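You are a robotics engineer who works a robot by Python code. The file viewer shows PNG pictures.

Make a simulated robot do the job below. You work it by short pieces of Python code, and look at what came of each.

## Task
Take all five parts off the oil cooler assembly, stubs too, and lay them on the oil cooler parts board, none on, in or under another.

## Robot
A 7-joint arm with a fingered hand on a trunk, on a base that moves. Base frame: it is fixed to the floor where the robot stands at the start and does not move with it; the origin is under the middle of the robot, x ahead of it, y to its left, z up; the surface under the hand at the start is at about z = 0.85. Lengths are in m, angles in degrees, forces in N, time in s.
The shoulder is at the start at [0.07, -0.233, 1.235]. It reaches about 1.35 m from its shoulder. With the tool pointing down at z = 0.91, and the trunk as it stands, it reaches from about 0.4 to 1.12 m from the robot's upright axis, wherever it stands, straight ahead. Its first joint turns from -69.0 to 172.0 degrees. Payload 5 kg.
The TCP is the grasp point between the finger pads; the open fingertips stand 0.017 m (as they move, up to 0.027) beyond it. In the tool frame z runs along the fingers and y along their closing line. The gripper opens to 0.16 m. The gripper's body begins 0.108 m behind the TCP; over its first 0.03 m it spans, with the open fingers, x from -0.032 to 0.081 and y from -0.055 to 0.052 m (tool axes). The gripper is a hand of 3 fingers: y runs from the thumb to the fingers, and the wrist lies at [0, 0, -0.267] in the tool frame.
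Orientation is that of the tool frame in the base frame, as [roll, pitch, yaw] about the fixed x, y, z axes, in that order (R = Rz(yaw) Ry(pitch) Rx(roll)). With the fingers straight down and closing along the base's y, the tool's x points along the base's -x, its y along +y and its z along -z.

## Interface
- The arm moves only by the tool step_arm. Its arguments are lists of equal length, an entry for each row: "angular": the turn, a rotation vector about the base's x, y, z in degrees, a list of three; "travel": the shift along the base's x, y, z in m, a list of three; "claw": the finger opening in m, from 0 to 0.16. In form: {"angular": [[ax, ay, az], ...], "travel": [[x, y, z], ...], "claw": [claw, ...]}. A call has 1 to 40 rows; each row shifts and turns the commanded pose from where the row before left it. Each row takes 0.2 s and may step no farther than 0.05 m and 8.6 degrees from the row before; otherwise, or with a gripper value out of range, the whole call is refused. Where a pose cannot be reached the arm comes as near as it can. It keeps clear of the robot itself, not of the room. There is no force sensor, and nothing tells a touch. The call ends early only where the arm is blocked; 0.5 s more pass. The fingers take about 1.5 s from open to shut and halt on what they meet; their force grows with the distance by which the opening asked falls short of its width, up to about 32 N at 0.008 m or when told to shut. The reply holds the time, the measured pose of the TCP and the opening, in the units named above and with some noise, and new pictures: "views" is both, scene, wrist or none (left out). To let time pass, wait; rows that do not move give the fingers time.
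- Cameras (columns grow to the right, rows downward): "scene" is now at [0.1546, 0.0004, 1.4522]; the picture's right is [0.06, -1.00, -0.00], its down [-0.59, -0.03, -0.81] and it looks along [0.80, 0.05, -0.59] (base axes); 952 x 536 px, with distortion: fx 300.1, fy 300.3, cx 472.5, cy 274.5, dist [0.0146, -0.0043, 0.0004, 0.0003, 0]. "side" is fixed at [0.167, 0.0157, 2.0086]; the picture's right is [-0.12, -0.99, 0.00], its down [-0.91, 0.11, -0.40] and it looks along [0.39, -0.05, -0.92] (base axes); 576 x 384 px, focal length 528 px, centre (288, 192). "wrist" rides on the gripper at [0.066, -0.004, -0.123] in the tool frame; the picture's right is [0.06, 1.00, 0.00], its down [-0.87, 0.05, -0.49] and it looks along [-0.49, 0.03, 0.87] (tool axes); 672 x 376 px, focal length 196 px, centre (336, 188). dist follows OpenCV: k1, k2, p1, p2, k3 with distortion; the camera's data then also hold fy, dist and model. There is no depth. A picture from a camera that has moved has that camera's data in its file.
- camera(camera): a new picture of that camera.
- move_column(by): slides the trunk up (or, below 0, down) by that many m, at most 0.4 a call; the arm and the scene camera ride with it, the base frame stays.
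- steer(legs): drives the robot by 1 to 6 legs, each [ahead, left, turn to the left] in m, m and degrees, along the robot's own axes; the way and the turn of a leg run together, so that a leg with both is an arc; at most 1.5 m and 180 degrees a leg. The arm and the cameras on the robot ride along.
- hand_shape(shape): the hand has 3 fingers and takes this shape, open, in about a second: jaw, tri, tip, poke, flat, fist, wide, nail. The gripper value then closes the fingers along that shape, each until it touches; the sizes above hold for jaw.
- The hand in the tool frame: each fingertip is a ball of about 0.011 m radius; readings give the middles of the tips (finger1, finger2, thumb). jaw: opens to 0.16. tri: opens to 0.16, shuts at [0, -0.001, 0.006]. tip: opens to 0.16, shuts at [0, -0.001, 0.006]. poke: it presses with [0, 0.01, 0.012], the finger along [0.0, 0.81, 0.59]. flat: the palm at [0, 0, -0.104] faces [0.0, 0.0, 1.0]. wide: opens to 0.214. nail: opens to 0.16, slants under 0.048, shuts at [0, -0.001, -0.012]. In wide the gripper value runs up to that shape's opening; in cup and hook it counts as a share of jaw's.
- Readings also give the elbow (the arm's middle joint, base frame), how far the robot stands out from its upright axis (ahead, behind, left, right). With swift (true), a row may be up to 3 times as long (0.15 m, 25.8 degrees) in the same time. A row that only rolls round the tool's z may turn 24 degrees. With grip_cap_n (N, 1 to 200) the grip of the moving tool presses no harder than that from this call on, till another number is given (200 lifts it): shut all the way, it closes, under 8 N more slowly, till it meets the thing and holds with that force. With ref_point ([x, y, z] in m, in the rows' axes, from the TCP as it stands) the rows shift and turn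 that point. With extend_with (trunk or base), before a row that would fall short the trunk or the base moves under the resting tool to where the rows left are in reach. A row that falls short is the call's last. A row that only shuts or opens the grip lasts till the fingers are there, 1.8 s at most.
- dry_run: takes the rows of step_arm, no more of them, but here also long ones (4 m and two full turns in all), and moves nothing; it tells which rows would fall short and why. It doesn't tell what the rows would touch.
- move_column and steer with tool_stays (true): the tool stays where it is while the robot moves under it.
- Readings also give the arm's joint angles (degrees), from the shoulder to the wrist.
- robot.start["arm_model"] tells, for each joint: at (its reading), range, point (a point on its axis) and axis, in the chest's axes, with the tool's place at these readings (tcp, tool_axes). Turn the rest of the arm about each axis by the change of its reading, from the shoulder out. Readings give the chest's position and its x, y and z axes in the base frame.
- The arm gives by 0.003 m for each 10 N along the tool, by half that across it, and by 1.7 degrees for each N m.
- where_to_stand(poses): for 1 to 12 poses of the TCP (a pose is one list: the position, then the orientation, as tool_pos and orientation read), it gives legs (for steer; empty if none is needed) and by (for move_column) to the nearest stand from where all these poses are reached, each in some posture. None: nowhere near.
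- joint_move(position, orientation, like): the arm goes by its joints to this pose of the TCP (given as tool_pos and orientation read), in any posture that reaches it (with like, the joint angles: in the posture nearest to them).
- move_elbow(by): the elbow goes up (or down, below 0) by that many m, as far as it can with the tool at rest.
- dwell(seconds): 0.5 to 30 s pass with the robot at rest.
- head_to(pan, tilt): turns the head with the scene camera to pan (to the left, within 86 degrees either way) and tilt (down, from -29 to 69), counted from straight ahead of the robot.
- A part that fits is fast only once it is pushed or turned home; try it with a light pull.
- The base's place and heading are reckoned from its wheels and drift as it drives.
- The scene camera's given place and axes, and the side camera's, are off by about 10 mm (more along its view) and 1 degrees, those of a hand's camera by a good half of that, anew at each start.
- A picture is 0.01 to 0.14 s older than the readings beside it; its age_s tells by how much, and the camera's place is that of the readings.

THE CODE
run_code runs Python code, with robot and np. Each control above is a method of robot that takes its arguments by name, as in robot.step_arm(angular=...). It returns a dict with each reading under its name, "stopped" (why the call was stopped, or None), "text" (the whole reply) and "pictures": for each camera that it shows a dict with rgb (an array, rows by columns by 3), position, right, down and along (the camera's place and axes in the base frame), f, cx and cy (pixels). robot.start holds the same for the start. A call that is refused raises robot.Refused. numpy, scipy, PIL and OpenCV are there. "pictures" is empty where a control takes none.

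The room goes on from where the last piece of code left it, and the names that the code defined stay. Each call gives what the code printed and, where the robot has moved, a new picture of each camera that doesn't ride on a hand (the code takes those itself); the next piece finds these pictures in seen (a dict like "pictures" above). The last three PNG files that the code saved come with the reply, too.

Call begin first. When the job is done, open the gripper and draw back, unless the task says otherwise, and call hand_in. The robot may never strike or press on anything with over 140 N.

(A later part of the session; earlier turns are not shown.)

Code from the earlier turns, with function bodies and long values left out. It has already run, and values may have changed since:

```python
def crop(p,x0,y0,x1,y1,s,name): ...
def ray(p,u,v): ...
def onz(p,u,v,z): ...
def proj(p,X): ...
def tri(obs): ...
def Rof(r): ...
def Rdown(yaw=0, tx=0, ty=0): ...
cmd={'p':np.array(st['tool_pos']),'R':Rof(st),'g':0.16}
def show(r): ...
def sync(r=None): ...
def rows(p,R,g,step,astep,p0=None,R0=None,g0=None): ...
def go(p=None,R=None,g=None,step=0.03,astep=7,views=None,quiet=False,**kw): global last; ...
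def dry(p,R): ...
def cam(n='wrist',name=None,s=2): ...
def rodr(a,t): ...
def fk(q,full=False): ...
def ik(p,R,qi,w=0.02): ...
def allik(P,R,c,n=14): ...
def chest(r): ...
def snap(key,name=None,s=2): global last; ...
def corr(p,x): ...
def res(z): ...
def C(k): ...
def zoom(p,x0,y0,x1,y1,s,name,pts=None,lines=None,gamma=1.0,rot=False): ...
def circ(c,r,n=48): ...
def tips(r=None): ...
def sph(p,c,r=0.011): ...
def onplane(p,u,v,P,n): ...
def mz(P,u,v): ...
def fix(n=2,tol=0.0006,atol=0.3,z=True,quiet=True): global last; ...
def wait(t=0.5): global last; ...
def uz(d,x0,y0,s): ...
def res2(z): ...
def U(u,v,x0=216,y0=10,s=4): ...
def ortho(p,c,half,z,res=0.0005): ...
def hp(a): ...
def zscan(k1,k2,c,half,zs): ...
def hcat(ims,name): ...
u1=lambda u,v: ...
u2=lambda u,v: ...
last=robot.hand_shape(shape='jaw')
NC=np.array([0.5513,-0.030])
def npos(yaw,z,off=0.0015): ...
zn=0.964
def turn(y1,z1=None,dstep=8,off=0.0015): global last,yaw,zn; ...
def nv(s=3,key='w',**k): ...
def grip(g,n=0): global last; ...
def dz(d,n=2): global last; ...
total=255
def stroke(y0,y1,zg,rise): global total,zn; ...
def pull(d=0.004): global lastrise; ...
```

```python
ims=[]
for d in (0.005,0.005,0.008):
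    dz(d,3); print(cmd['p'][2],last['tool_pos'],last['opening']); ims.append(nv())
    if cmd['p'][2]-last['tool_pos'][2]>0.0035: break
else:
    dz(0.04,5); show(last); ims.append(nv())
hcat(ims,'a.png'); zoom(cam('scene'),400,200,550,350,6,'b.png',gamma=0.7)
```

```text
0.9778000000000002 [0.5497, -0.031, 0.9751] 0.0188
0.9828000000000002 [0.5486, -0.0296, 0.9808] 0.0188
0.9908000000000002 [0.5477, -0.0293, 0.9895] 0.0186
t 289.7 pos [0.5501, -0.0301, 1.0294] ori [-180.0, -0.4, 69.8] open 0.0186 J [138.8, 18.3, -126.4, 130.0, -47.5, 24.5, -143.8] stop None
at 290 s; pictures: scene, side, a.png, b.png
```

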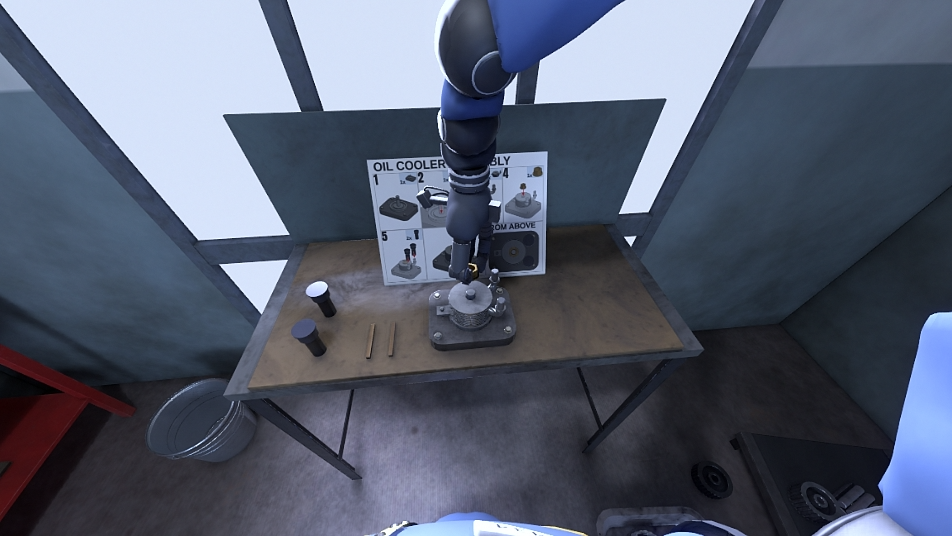

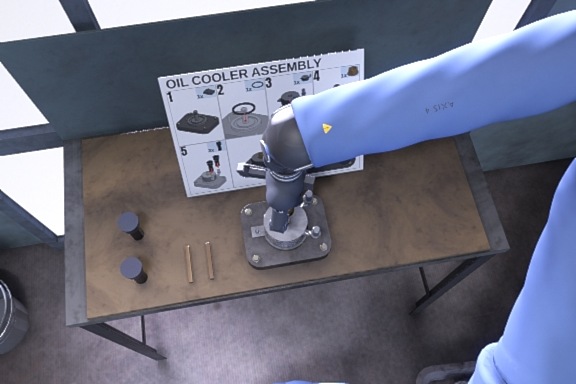

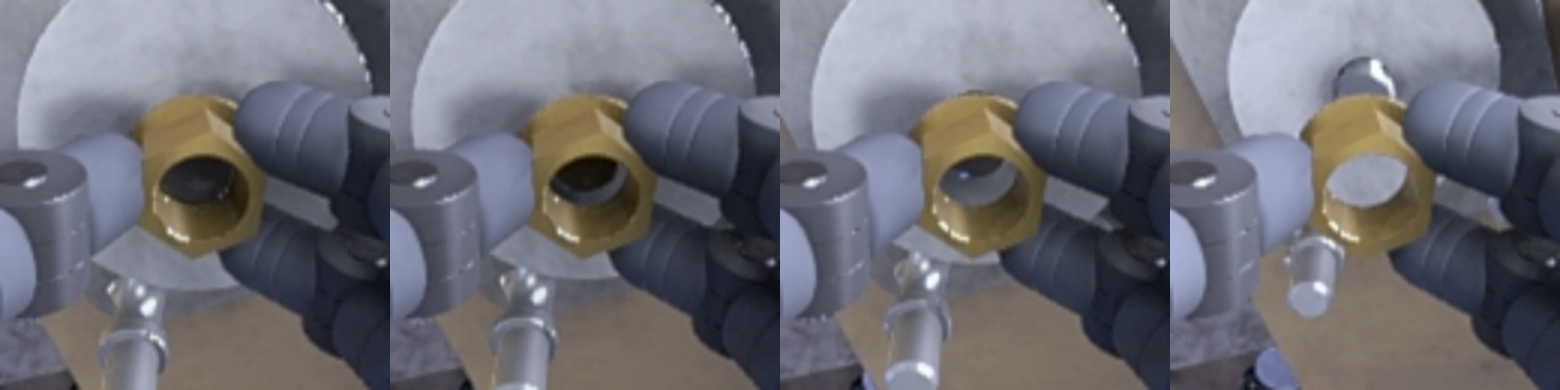

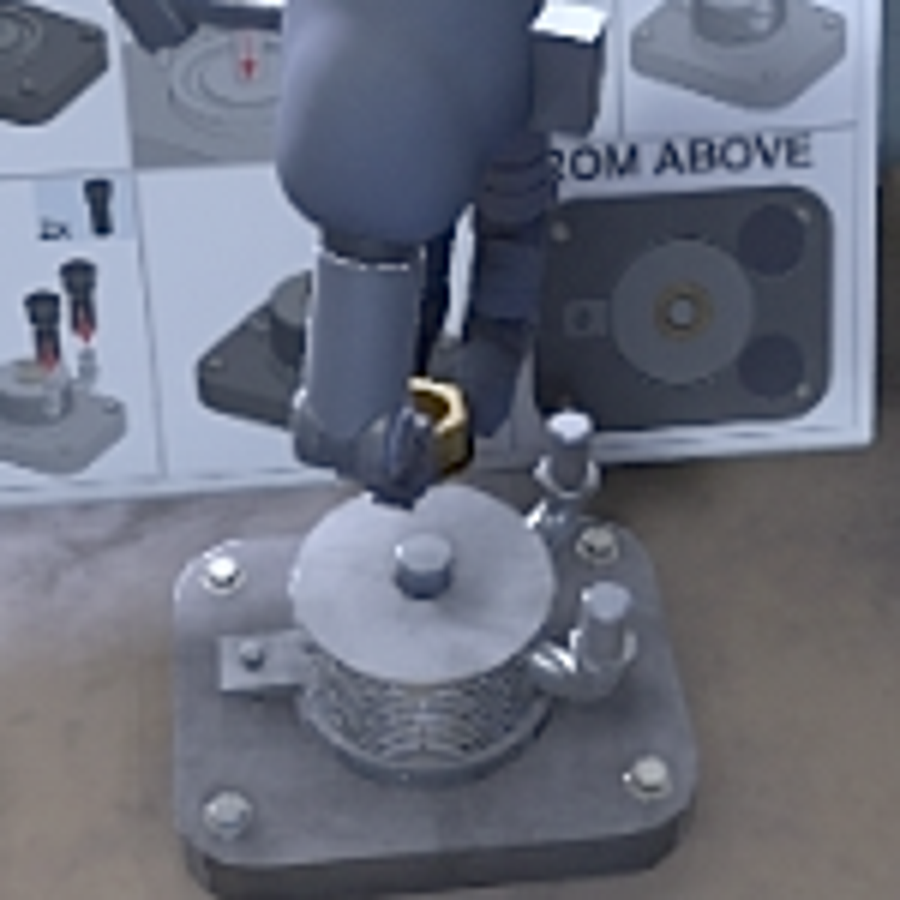

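```python
turn(3,1.04,dstep=8.5); show(last)
go([0.595,0.17,1.03],step=0.025,quiet=True)
go([0.595,0.17,0.93],step=0.015); snap('w'); zoom(C('w'),136,20,536,300,2.5,'a.png',gamma=0.8)
go([0.595,0.17,0.897],step=0.008)
ims=[]
for z in (0.891,0.888,0.886,0.884,0.882,0.880):
    go([0.595,0.17,z],step=0.003,quiet=True); print(z,last['tool_pos'],last['joint angles'][:4],last['fingertips']); ims.append(nv(2))
    if last['tool_pos'][2]-z>0.0025: break
hcat(ims,'b.png')
```

```text
t 296.1 pos [0.551, -0.0322, 1.0378] ori [-179.9, -0.5, -177.1] open 0.0184 J [130.3, 23.4, -114.7, 129.0, -61.4, 24.3, 100.7] stop None
t 300.1 pos [0.5945, 0.1689, 0.9276] ori [-179.8, -0.1, -176.8] open 0.0184 J [118.7, 1.2, -115.1, 110.7, -57.8, 18.6, 105.3] stop None
t 301.4 pos [0.5944, 0.1699, 0.8955] ori [-179.9, -0.1, -176.8] open 0.0184 J [116.0, 0.6, -116.4, 110.3, -57.3, 15.9, 105.1] stop None
0.891 [0.5924, 0.1705, 0.8879] [115.9, 0.2, -117.0, 110.3] [[0.0151, 0.0179, 0.006], [-0.0155, 0.0173, 0.0059], [-0.0002, -0.0208, 0.0038]]
0.888 [0.5935, 0.1696, 0.8851] [115.7, 0.2, -117.2, 110.3] [[0.0151, 0.0179, 0.006], [-0.0155, 0.0173, 0.0059], [-0.0002, -0.0208, 0.0038]]
0.886 [0.5941, 0.1705, 0.882] [115.5, 0.2, -117.3, 110.3] [[0.0151, 0.0179, 0.006], [-0.0155, 0.0173, 0.0059], [-0.0002, -0.0208, 0.0038]]
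0.884 [0.5931, 0.1697, 0.8817] [115.4, 0.1, -117.3, 110.2] [[0.0151, 0.0179, 0.006], [-0.0155, 0.0173, 0.0059], [-0.0002, -0.0208, 0.0038]]
0.882 [0.5948, 0.17, 0.8801] [115.2, 0.1, -117.4, 110.2] [[0.0151, 0.0179, 0.006], [-0.0155, 0.0173, 0.0059], [-0.0002, -0.0208, 0.0038]]
0.88 [0.5948, 0.1702, 0.88] [115.2, 0.1, -117.4, 110.1] [[0.0149, 0.0173, 0.0046], [-0.0155, 0.0173, 0.0059], [-0.0002, -0.0208, 0.0038]]
at 304 s; pictures: scene, side, a.png, b.png
```

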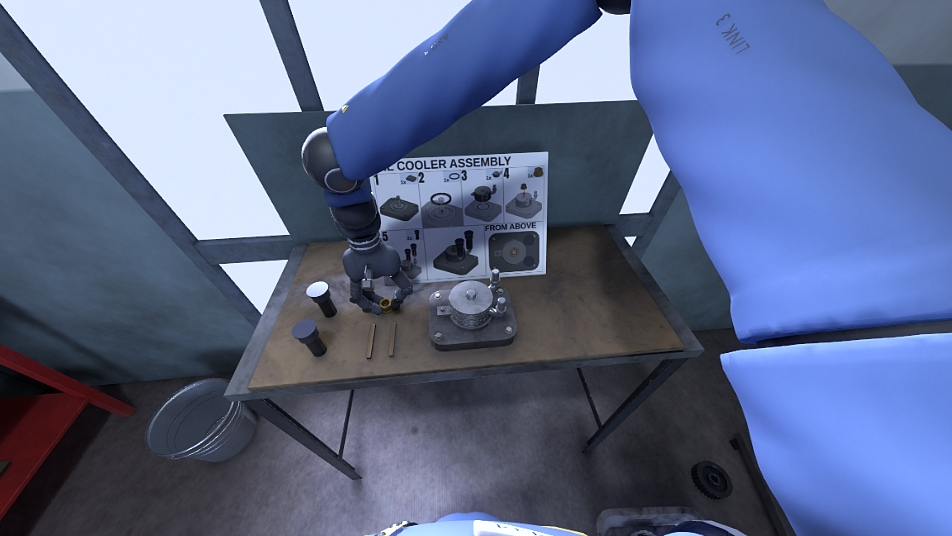

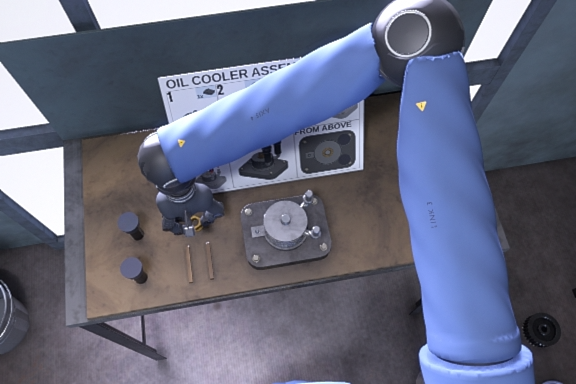

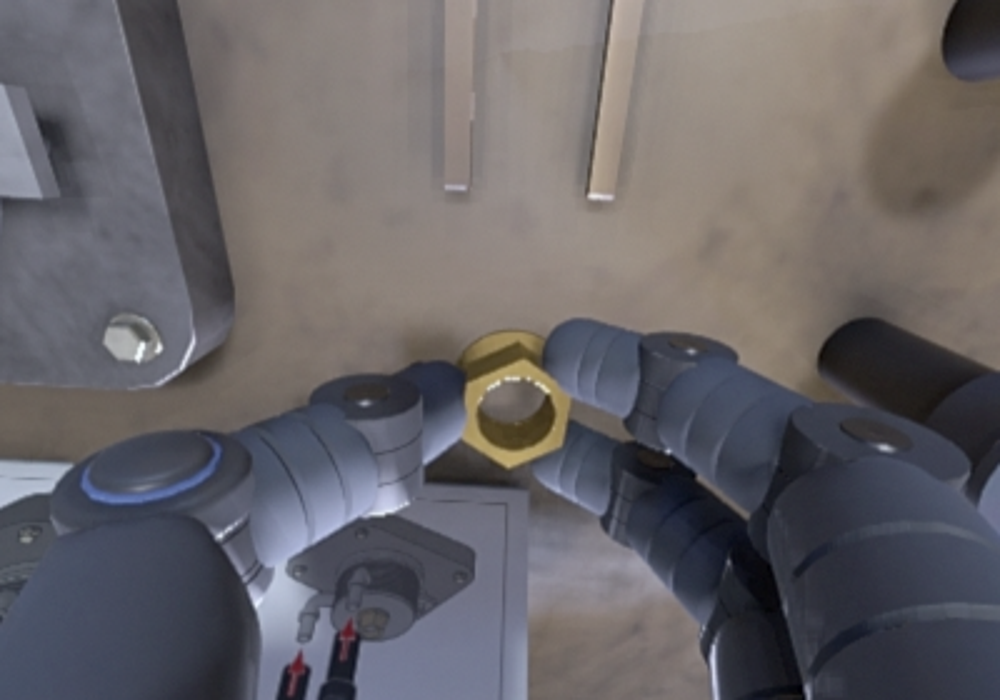

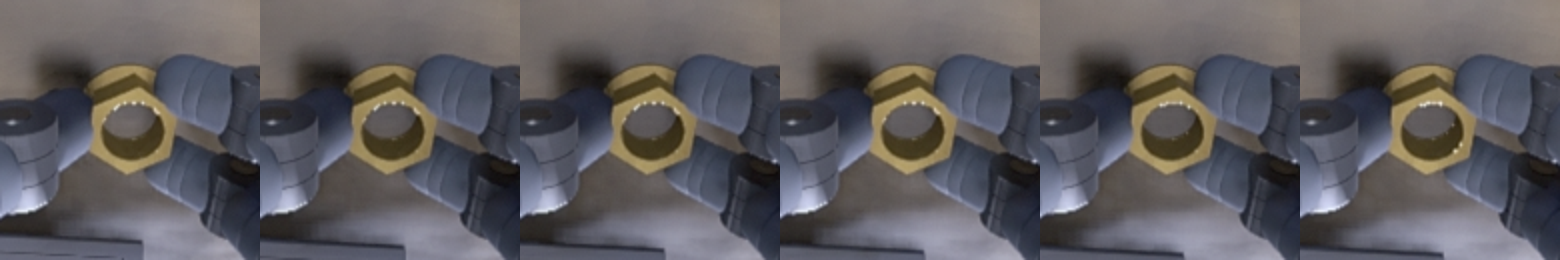

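```python
dz(0.001,1)
grip(0.045); dz(0.05,5); wait(0.5); snap('w'); zoom(C('w'),186,40,486,270,3,'a.png',gamma=0.8)
go([0.56,0.12,1.06],step=0.025,quiet=True)
go([0.552,-0.03,1.06],Rdown(93),g=0.13,step=0.025); wait(0.5); snap('c1')
zoom(C('c1'),186,30,486,270,3.5,'b.png',pts=[np.r_[NC,0.945]],lines=[circ(np.r_[NC,0.945],0.046)],gamma=0.8)
```

```text
t 313.2 pos [0.5504, -0.0285, 1.0579] ori [180.0, -0.4, -87.0] open 0.1295 J [136.6, 21.1, -119.9, 128.8, -55.2, 27.2, 11.3] stop None
at 314 s; pictures: scene, side, a.png, b.png
```

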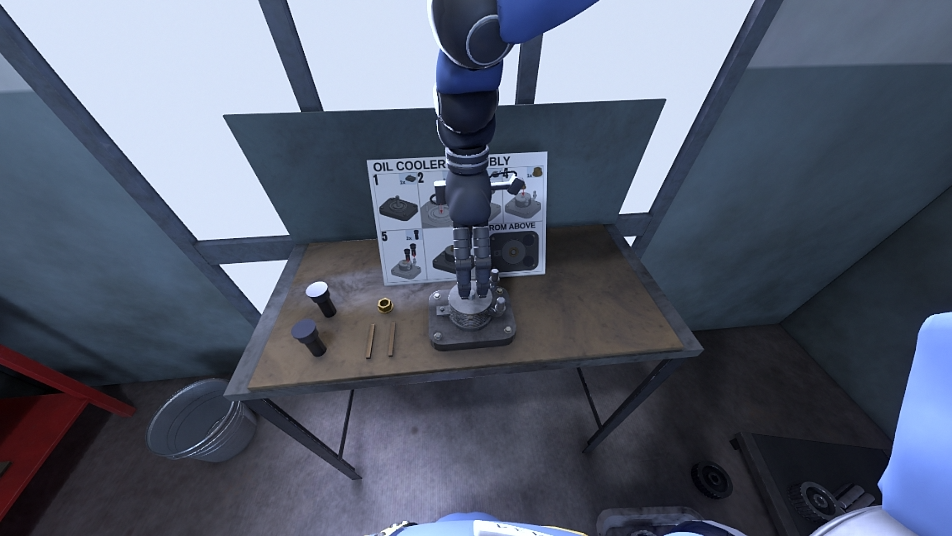

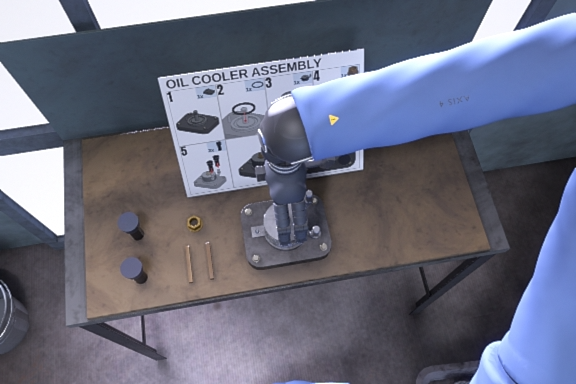

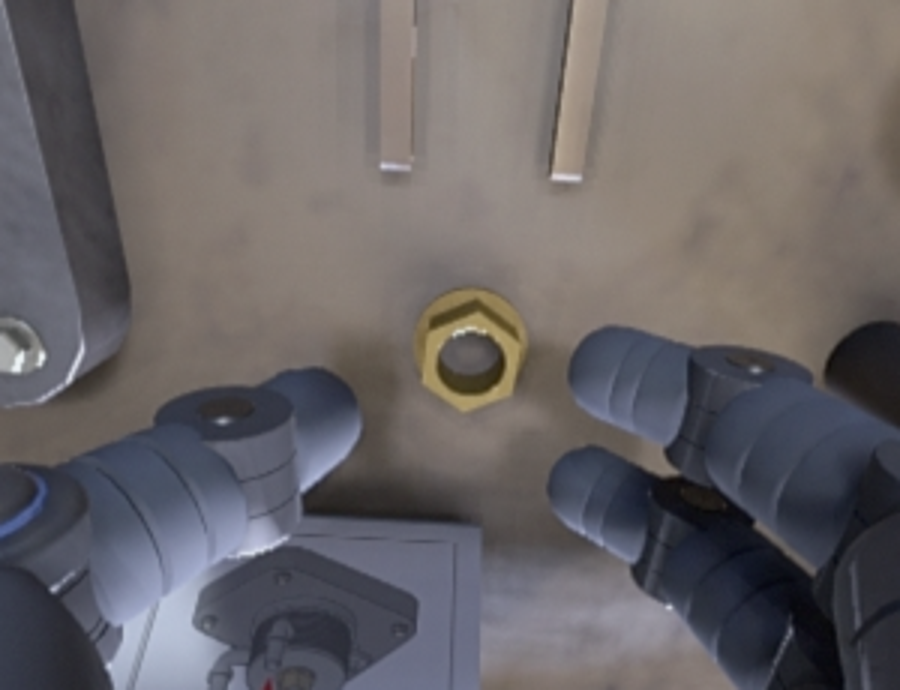

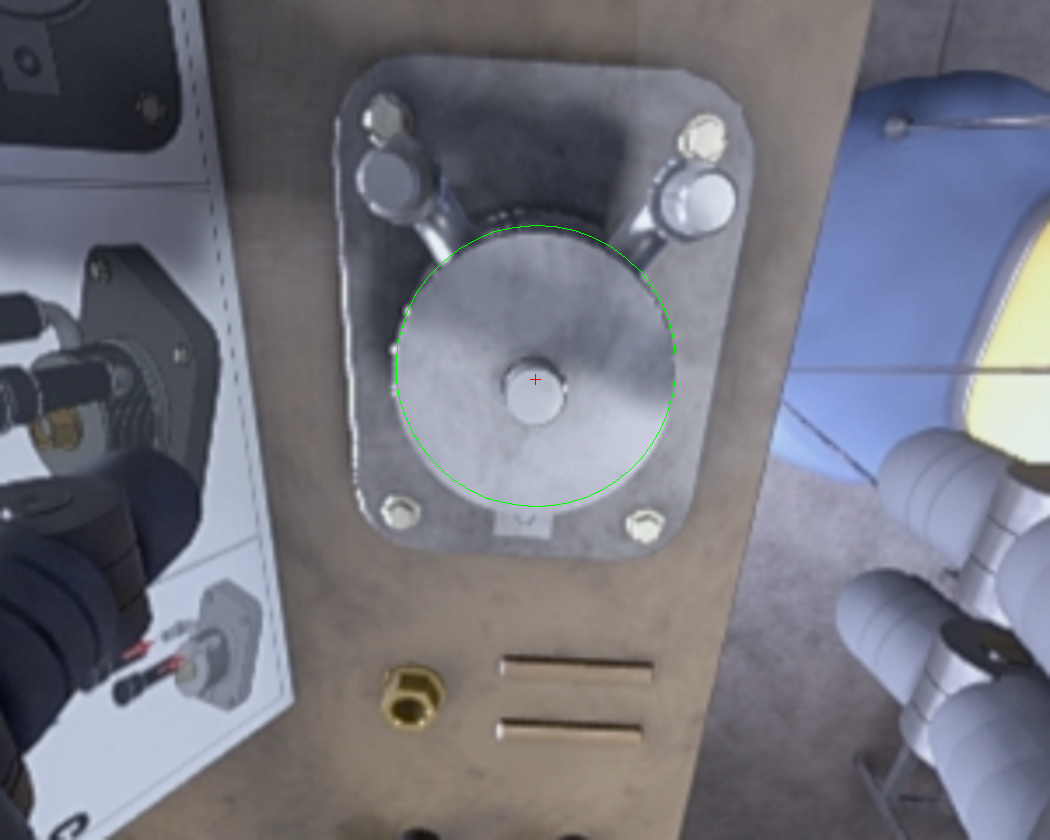

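```python
CC=np.array([0.5513,-0.0295])
go([CC[0]+0.0008,CC[1],0.975],g=0.118,step=0.02); wait(0.5)
go([CC[0]+0.0008,CC[1],0.932],step=0.01); wait(0.5); snap('c2')
i1=zoom(C('c2'),166,40,506,330,2,None,pts=list(tips()),lines=[circ(np.r_[CC,0.945],0.046)],gamma=0.8)
grip(0.0); wait(0.5); show(last); print(last['fingertips']); snap('c3')
i2=zoom(C('c3'),166,40,506,330,2,None,pts=list(tips()),lines=[circ(np.r_[CC,0.945],0.046)],gamma=0.8)
hcat([i1,i2],'a.png')
for d in (0.004,0.004,0.006):
    dz(d,3); print(cmd['p'][2],last['tool_pos'],last['orientation'],last['opening'])
    if cmd['p'][2]-last['tool_pos'][2]>0.008: break
snap('c4'); zoom(C('c4'),166,40,506,330,2,'b.png',gamma=0.8)
zoom(cam('scene'),400,220,550,360,6,'c.png',gamma=0.7)
```

```text
t 315.1 pos [0.5476, -0.0287, 0.9738] ori [179.9, -0.4, -87.0] open 0.1156 J [129.8, 19.1, -123.0, 130.1, -53.3, 17.8, 12.8] stop None
t 317.0 pos [0.5501, -0.0292, 0.9304] ori [179.8, -0.4, -86.9] open 0.1162 J [126.1, 17.9, -124.8, 129.8, -52.5, 13.3, 12.6] stop None
t 319.9 pos [0.5507, -0.0275, 0.9303] ori [179.8, -0.2, -87.0] open 0.082 J [126.0, 17.9, -124.9, 129.7, -52.5, 13.3, 12.5] stop None
[[0.0152, 0.0526, 0.0061], [-0.0151, 0.0507, 0.0066], [0.0002, -0.0537, 0.0045]]
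0.936 [0.5506, -0.0285, 0.9326] [179.9, -0.2, -87.0] 0.0822
0.9400000000000001 [0.5501, -0.0289, 0.9378] [179.8, -0.2, -86.9] 0.0822
0.9460000000000001 [0.5509, -0.0283, 0.9429] [179.9, -0.2, -87.0] 0.0822
at 322 s; pictures: scene, side, a.png, b.png, c.png
```

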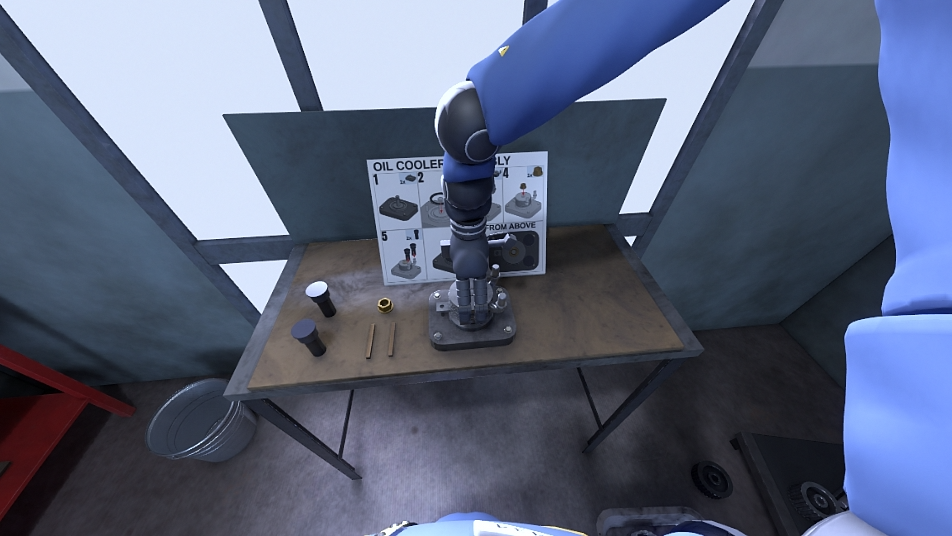

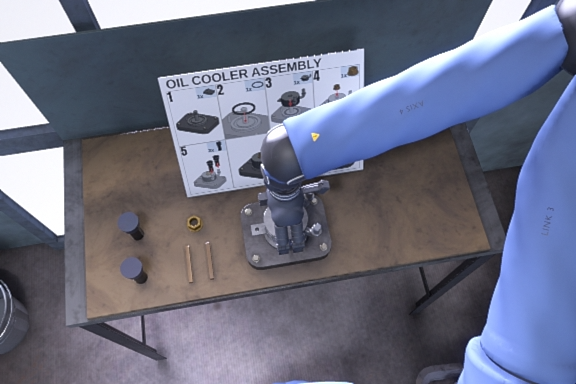

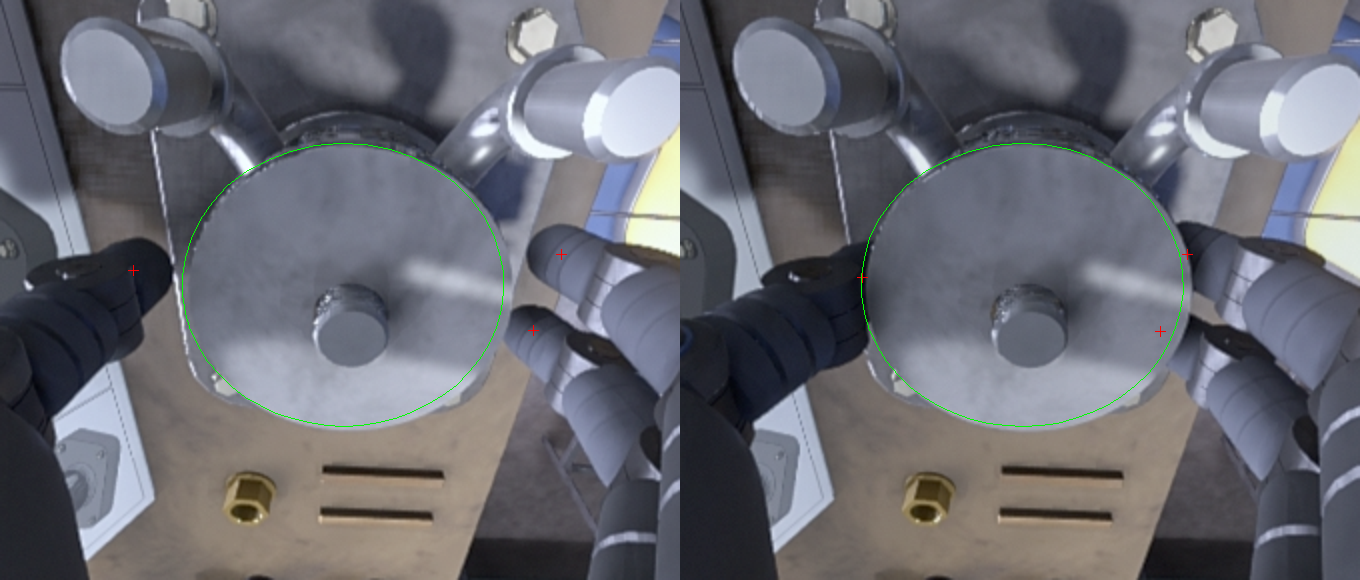

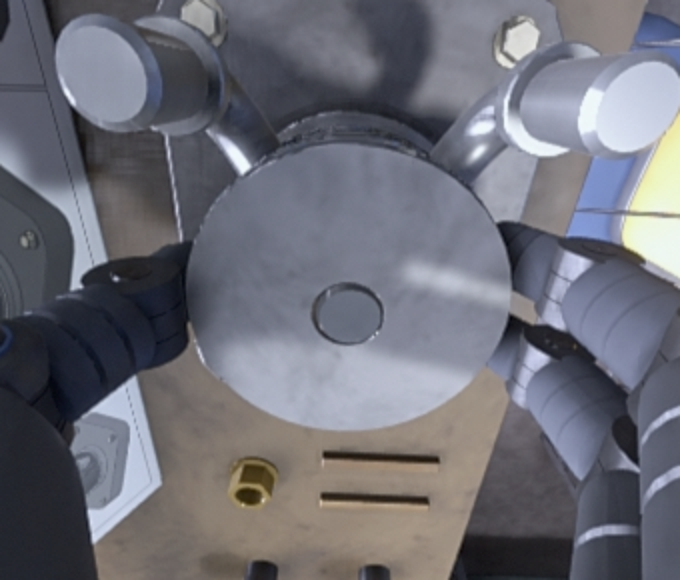

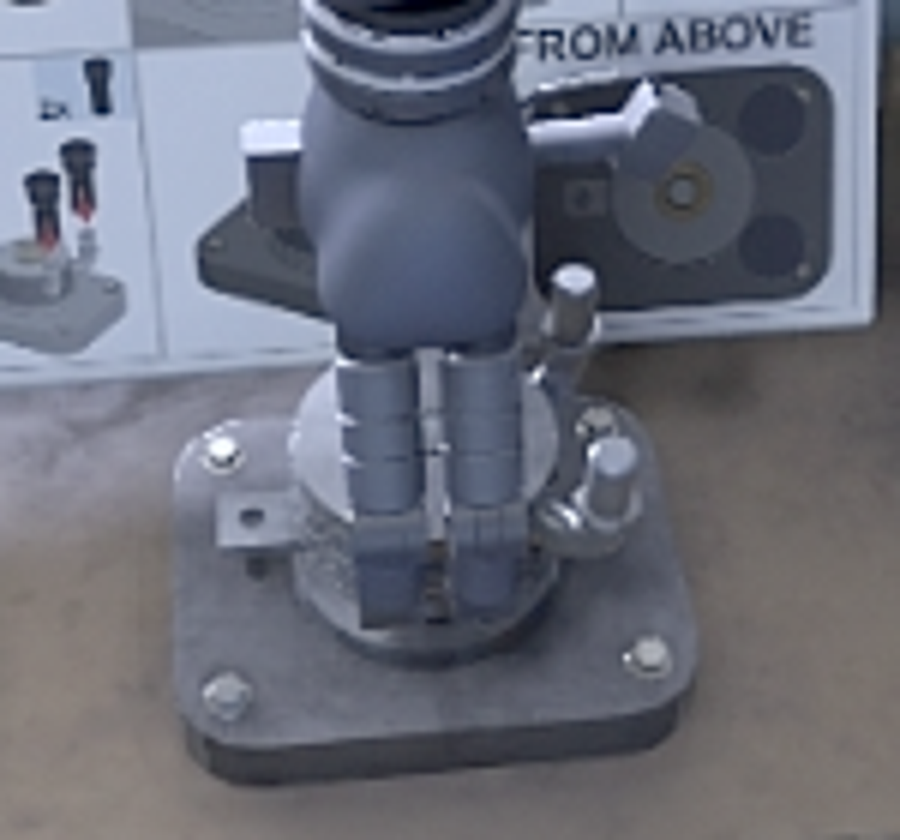

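```python
ims=[]
for d in (0.012,0.012,0.012,0.012,0.012):
    dz(d,4); print(cmd['p'][2],last['tool_pos'],last['orientation'],last['opening'])
    if cmd['p'][2]-last['tool_pos'][2]>0.008: break
else:
    dz(0.04,5); show(last)
snap('c4'); zoom(C('c4'),166,40,506,330,2,'b.png',gamma=0.8)
zoom(cam('scene'),400,200,550,360,6,'c.png',gamma=0.7)
```

```text
0.9580000000000001 [0.5504, -0.0287, 0.9554] [179.9, -0.2, -87.0] 0.0822
0.9700000000000001 [0.5511, -0.0281, 0.9681] [179.9, -0.2, -87.0] 0.0822
0.9820000000000001 [0.5523, -0.0287, 0.9805] [179.9, -0.2, -87.0] 0.0822
0.9940000000000001 [0.5522, -0.0279, 0.9913] [179.9, -0.2, -87.0] 0.0822
1.006 [0.5513, -0.0299, 1.0029] [179.9, -0.2, -87.0] 0.0822
t 329.5 pos [0.5502, -0.0285, 1.0431] ori [179.9, -0.1, -87.0] open 0.0822 J [135.5, 21.0, -120.2, 129.2, -55.0, 25.6, 11.7] stop None
at 330 s; pictures: scene, side, b.png, c.png
```

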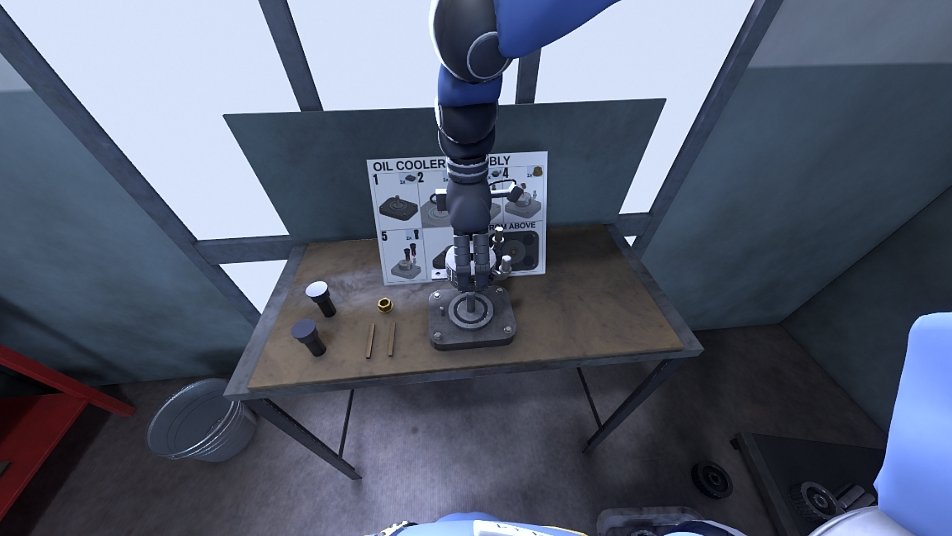

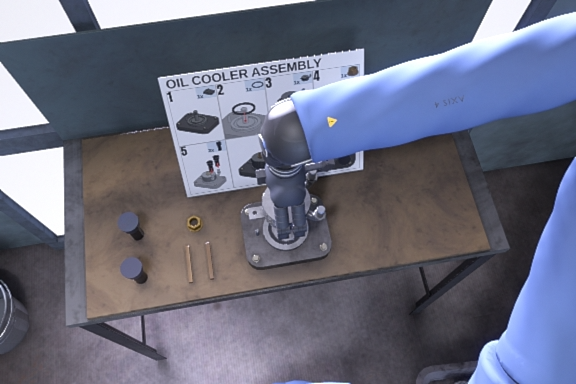

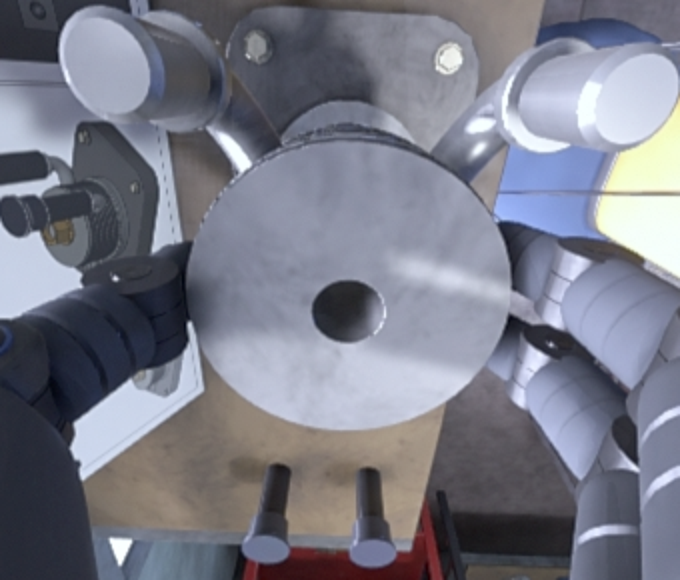

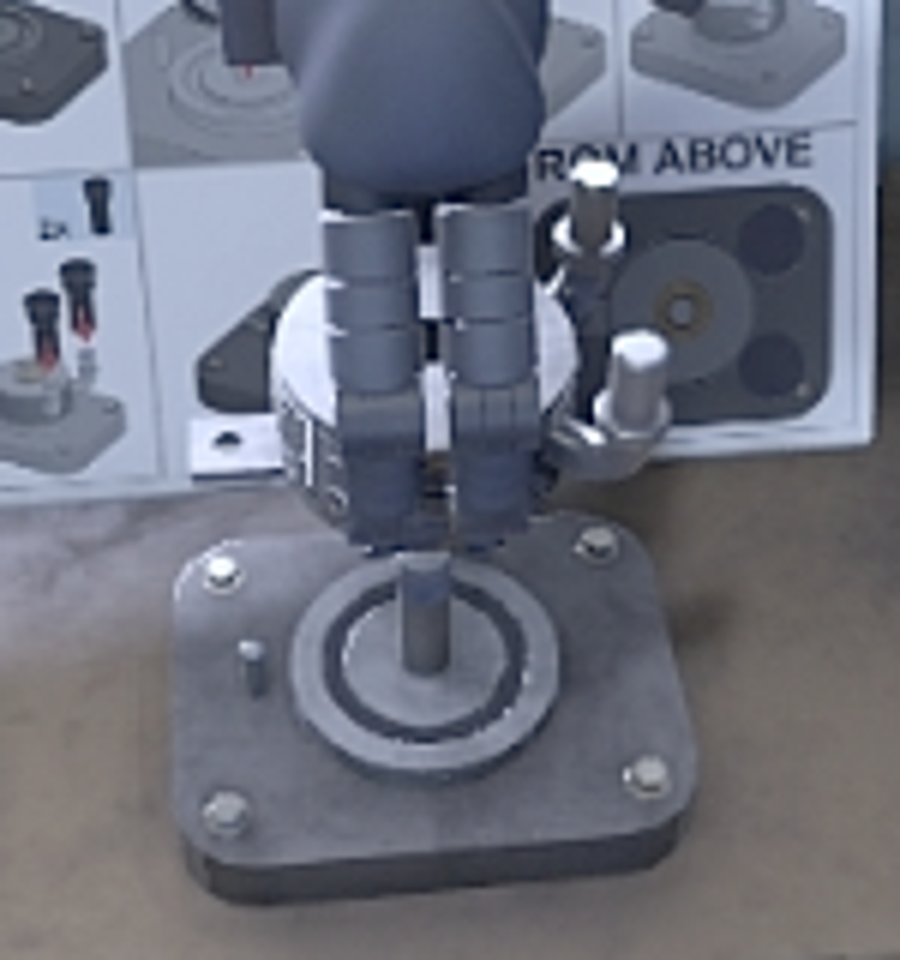

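```python
go([0.552,0.06,1.03],step=0.015); wait(0.5); snap('g1')
zoom(C('g1'),246,0,446,150,6,'a.png',gamma=0.8)
zoom(cam('scene'),380,220,530,360,7,'b.png',gamma=0.7)
zoom(cam('side'),220,160,350,280,7,'c.png',gamma=0.8)
```

```text
t 331.5 pos [0.5507, 0.0595, 1.0281] ori [-179.7, 0.1, -87.1] open 0.0822 J [132.3, 12.3, -116.8, 124.4, -53.4, 24.7, 17.4] stop None
at 332 s; pictures: scene, side, a.png, b.png, c.png
```

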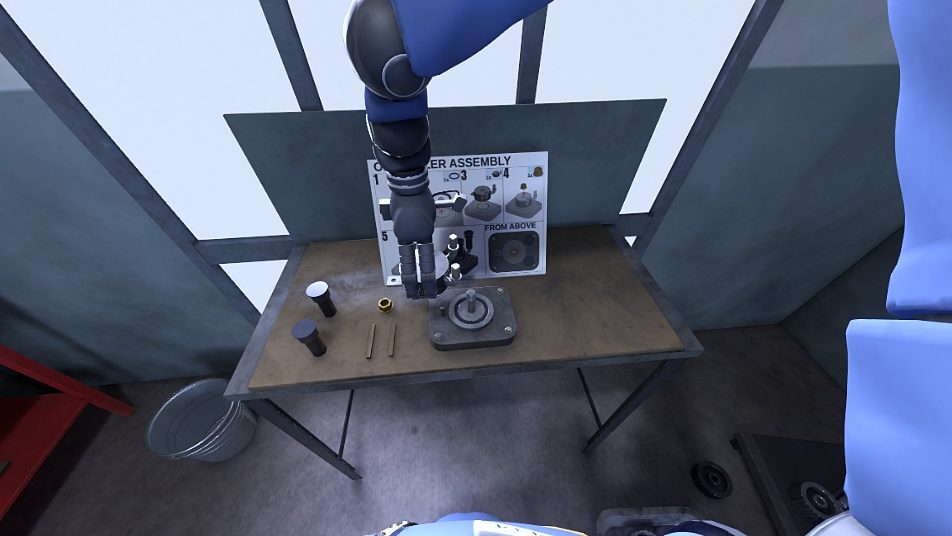

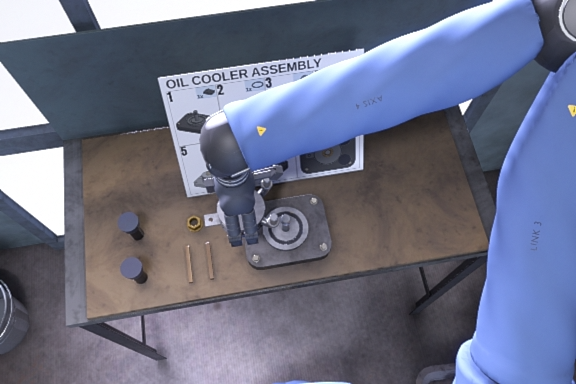

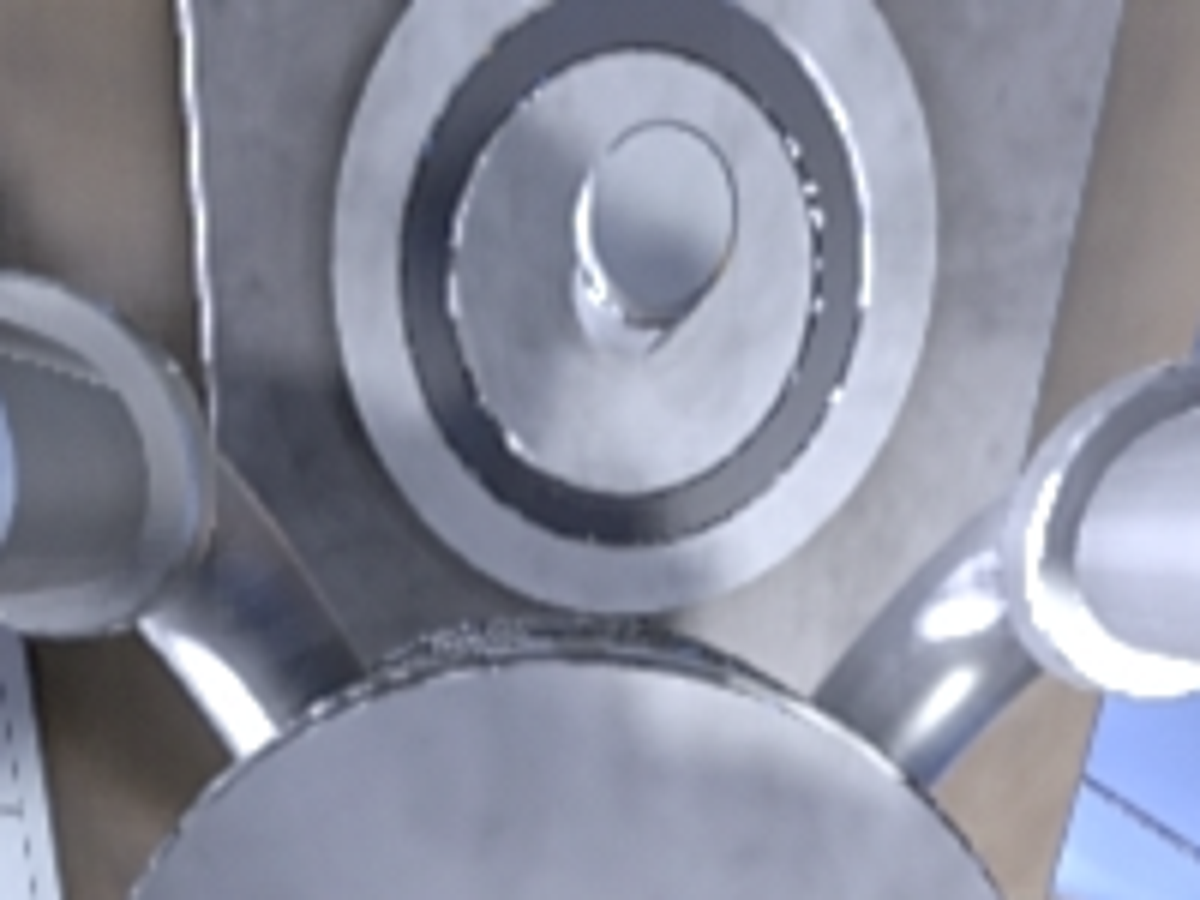

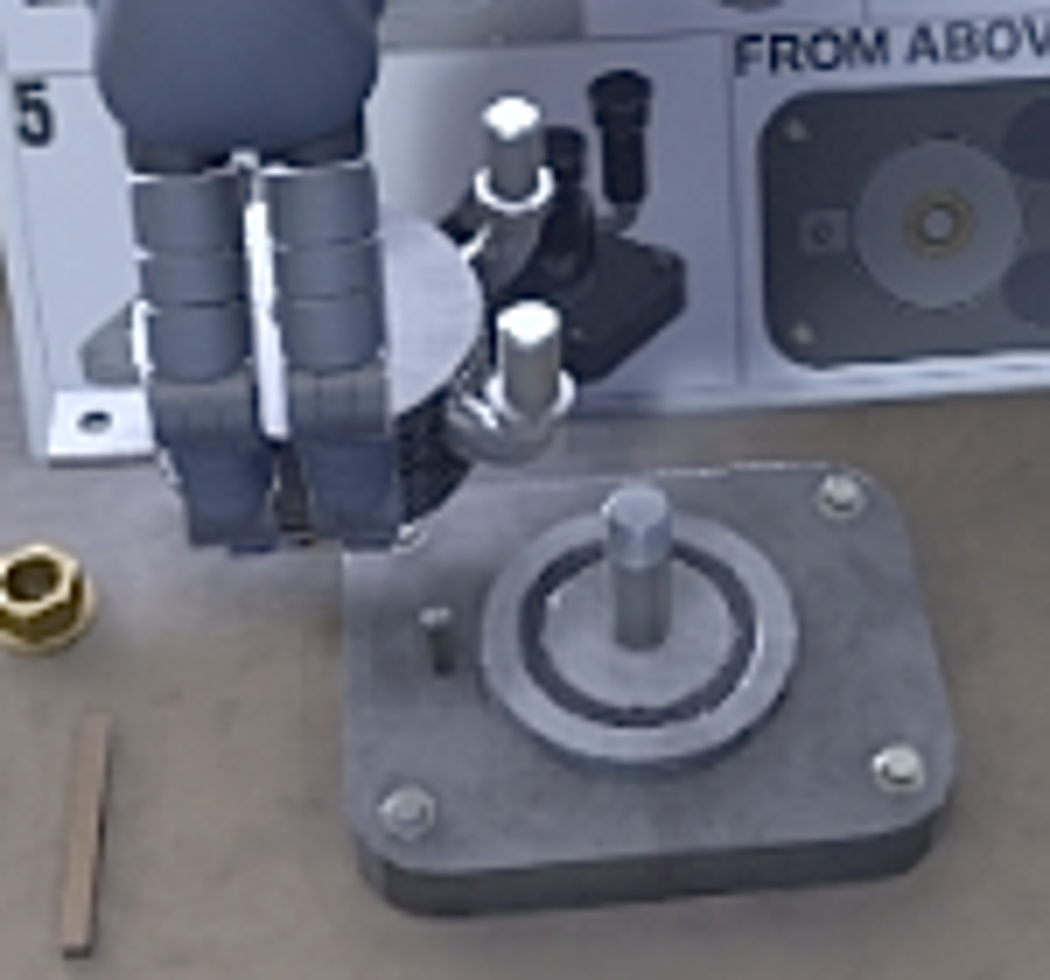

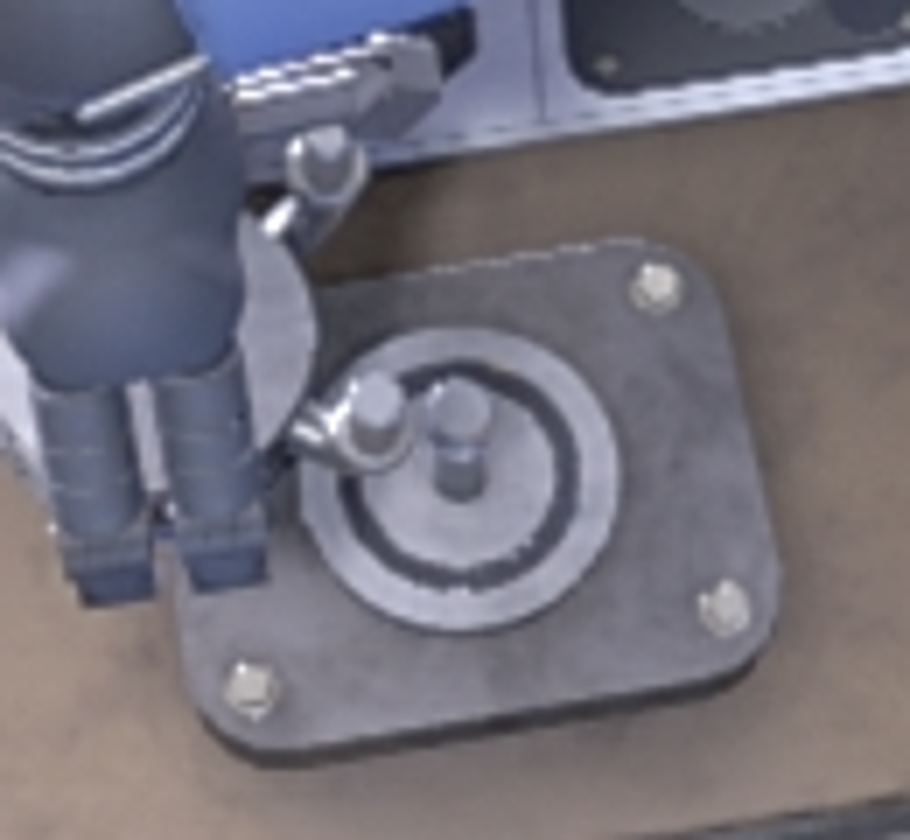

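```python
go([0.552,-0.03,1.045],step=0.015,quiet=True)
go([0.565,-0.27,1.04],step=0.015)
print(robot.dry_run(angular=[[0,0,0]]*3,travel=[[0,0,-0.05]]*3,claw=[0.0]*3)['text'])
go([0.565,-0.27,0.93],step=0.012); snap('c5'); zoom(C('c5'),166,40,506,330,2,'a.png',gamma=0.8)
```

```text
t 337.8 pos [0.5637, -0.2679, 1.0372] ori [180.0, -0.3, -87.0] open 0.0819 J [137.6, 47.4, -127.2, 132.6, -70.2, 22.3, -14.3] stop None
every row is in reach
fingertips at the last pose, as now bent (base frame): [[0.514, -0.286, 0.881], [0.513, -0.256, 0.881], [0.619, -0.266, 0.882]]
t 340.2 pos [0.5652, -0.2697, 0.9266] ori [179.9, -0.3, -87.0] open 0.0819 J [125.1, 48.1, -127.3, 133.1, -68.1, 9.7, -13.7] stop None
at 340 s; pictures: scene, side, a.png
```

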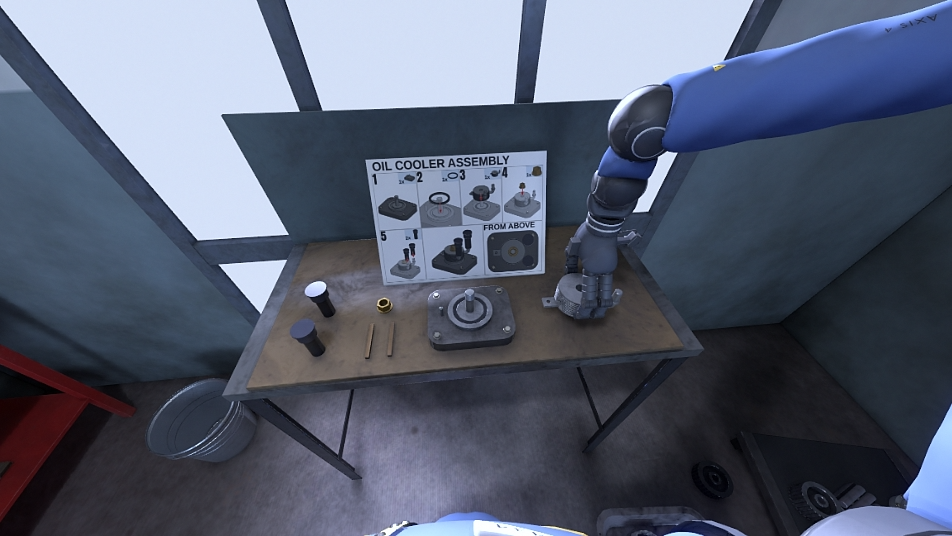

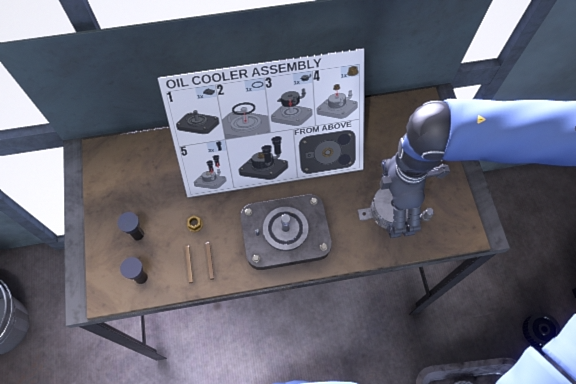

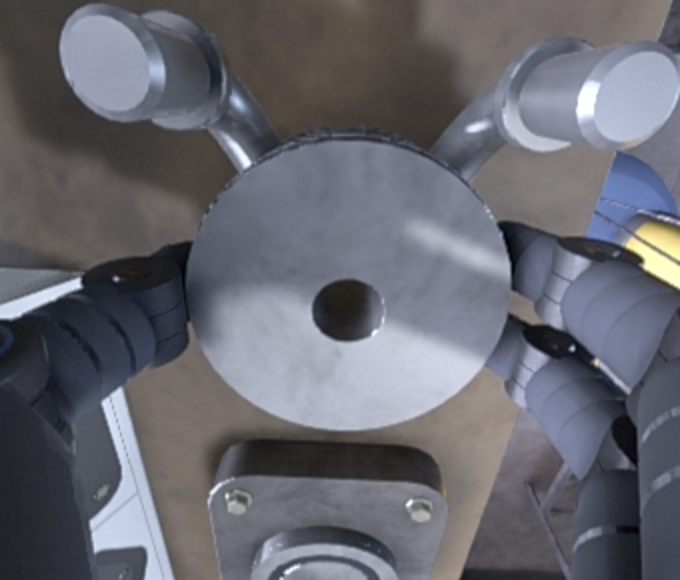

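```python
go([0.565,-0.27,0.905],step=0.006)
ims=[]
for z in (0.900,0.897,0.895,0.893,0.891,0.889,0.887,0.885):
    go([0.565,-0.27,z],step=0.003,quiet=True); print(z,last['tool_pos'],last['orientation'],last['joint angles'][:4],last['fingertips'])
    snap('w'); ims.append(zoom(C('w'),186,40,506,270,1.2,None,gamma=0.8))
    if last['tool_pos'][2]-z>0.0008: break
hcat(ims[-4:],'a.png')
```

```text
t 341.6 pos [0.5652, -0.2685, 0.9026] ori [180.0, -0.3, -87.0] open 0.0819 J [122.7, 47.8, -128.3, 132.8, -66.9, 6.9, -13.8] stop None
0.9 [0.5649, -0.2683, 0.8977] [180.0, -0.2, -87.0] [121.5, 48.3, -127.1, 132.7] [[0.0152, 0.0526, 0.0061], [-0.0157, 0.0507, 0.0059], [0.0002, -0.0537, 0.0045]]
0.897 [0.5643, -0.2694, 0.8945] [180.0, -0.3, -87.0] [121.2, 48.4, -127.2, 132.7] [[0.0152, 0.0526, 0.0061], [-0.0157, 0.0507, 0.0059], [0.0002, -0.0537, 0.0045]]
0.895 [0.5648, -0.2687, 0.892] [180.0, -0.3, -87.0] [121.0, 48.3, -127.2, 132.7] [[0.0152, 0.0526, 0.0061], [-0.0157, 0.0507, 0.0059], [0.0002, -0.0537, 0.0045]]
0.893 [0.5646, -0.2702, 0.89] [180.0, -0.3, -87.0] [120.8, 48.2, -127.2, 132.6] [[0.0152, 0.0526, 0.0061], [-0.0157, 0.0507, 0.0059], [0.0002, -0.0537, 0.0045]]
0.891 [0.5647, -0.27, 0.8895] [179.9, -0.4, -86.9] [120.7, 48.1, -127.2, 132.5] [[0.0152, 0.0526, 0.0061], [-0.0157, 0.0507, 0.0059], [0.0002, -0.0537, 0.0045]]
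0.889 [0.5645, -0.268, 0.8904] [179.8, -0.5, -86.9] [120.5, 48.0, -127.2, 132.4] [[0.0152, 0.0526, 0.0061], [-0.0157, 0.0507, 0.0059], [-0.0004, -0.0539, 0.0038]]
at 345 s; pictures: scene, side, a.png
```

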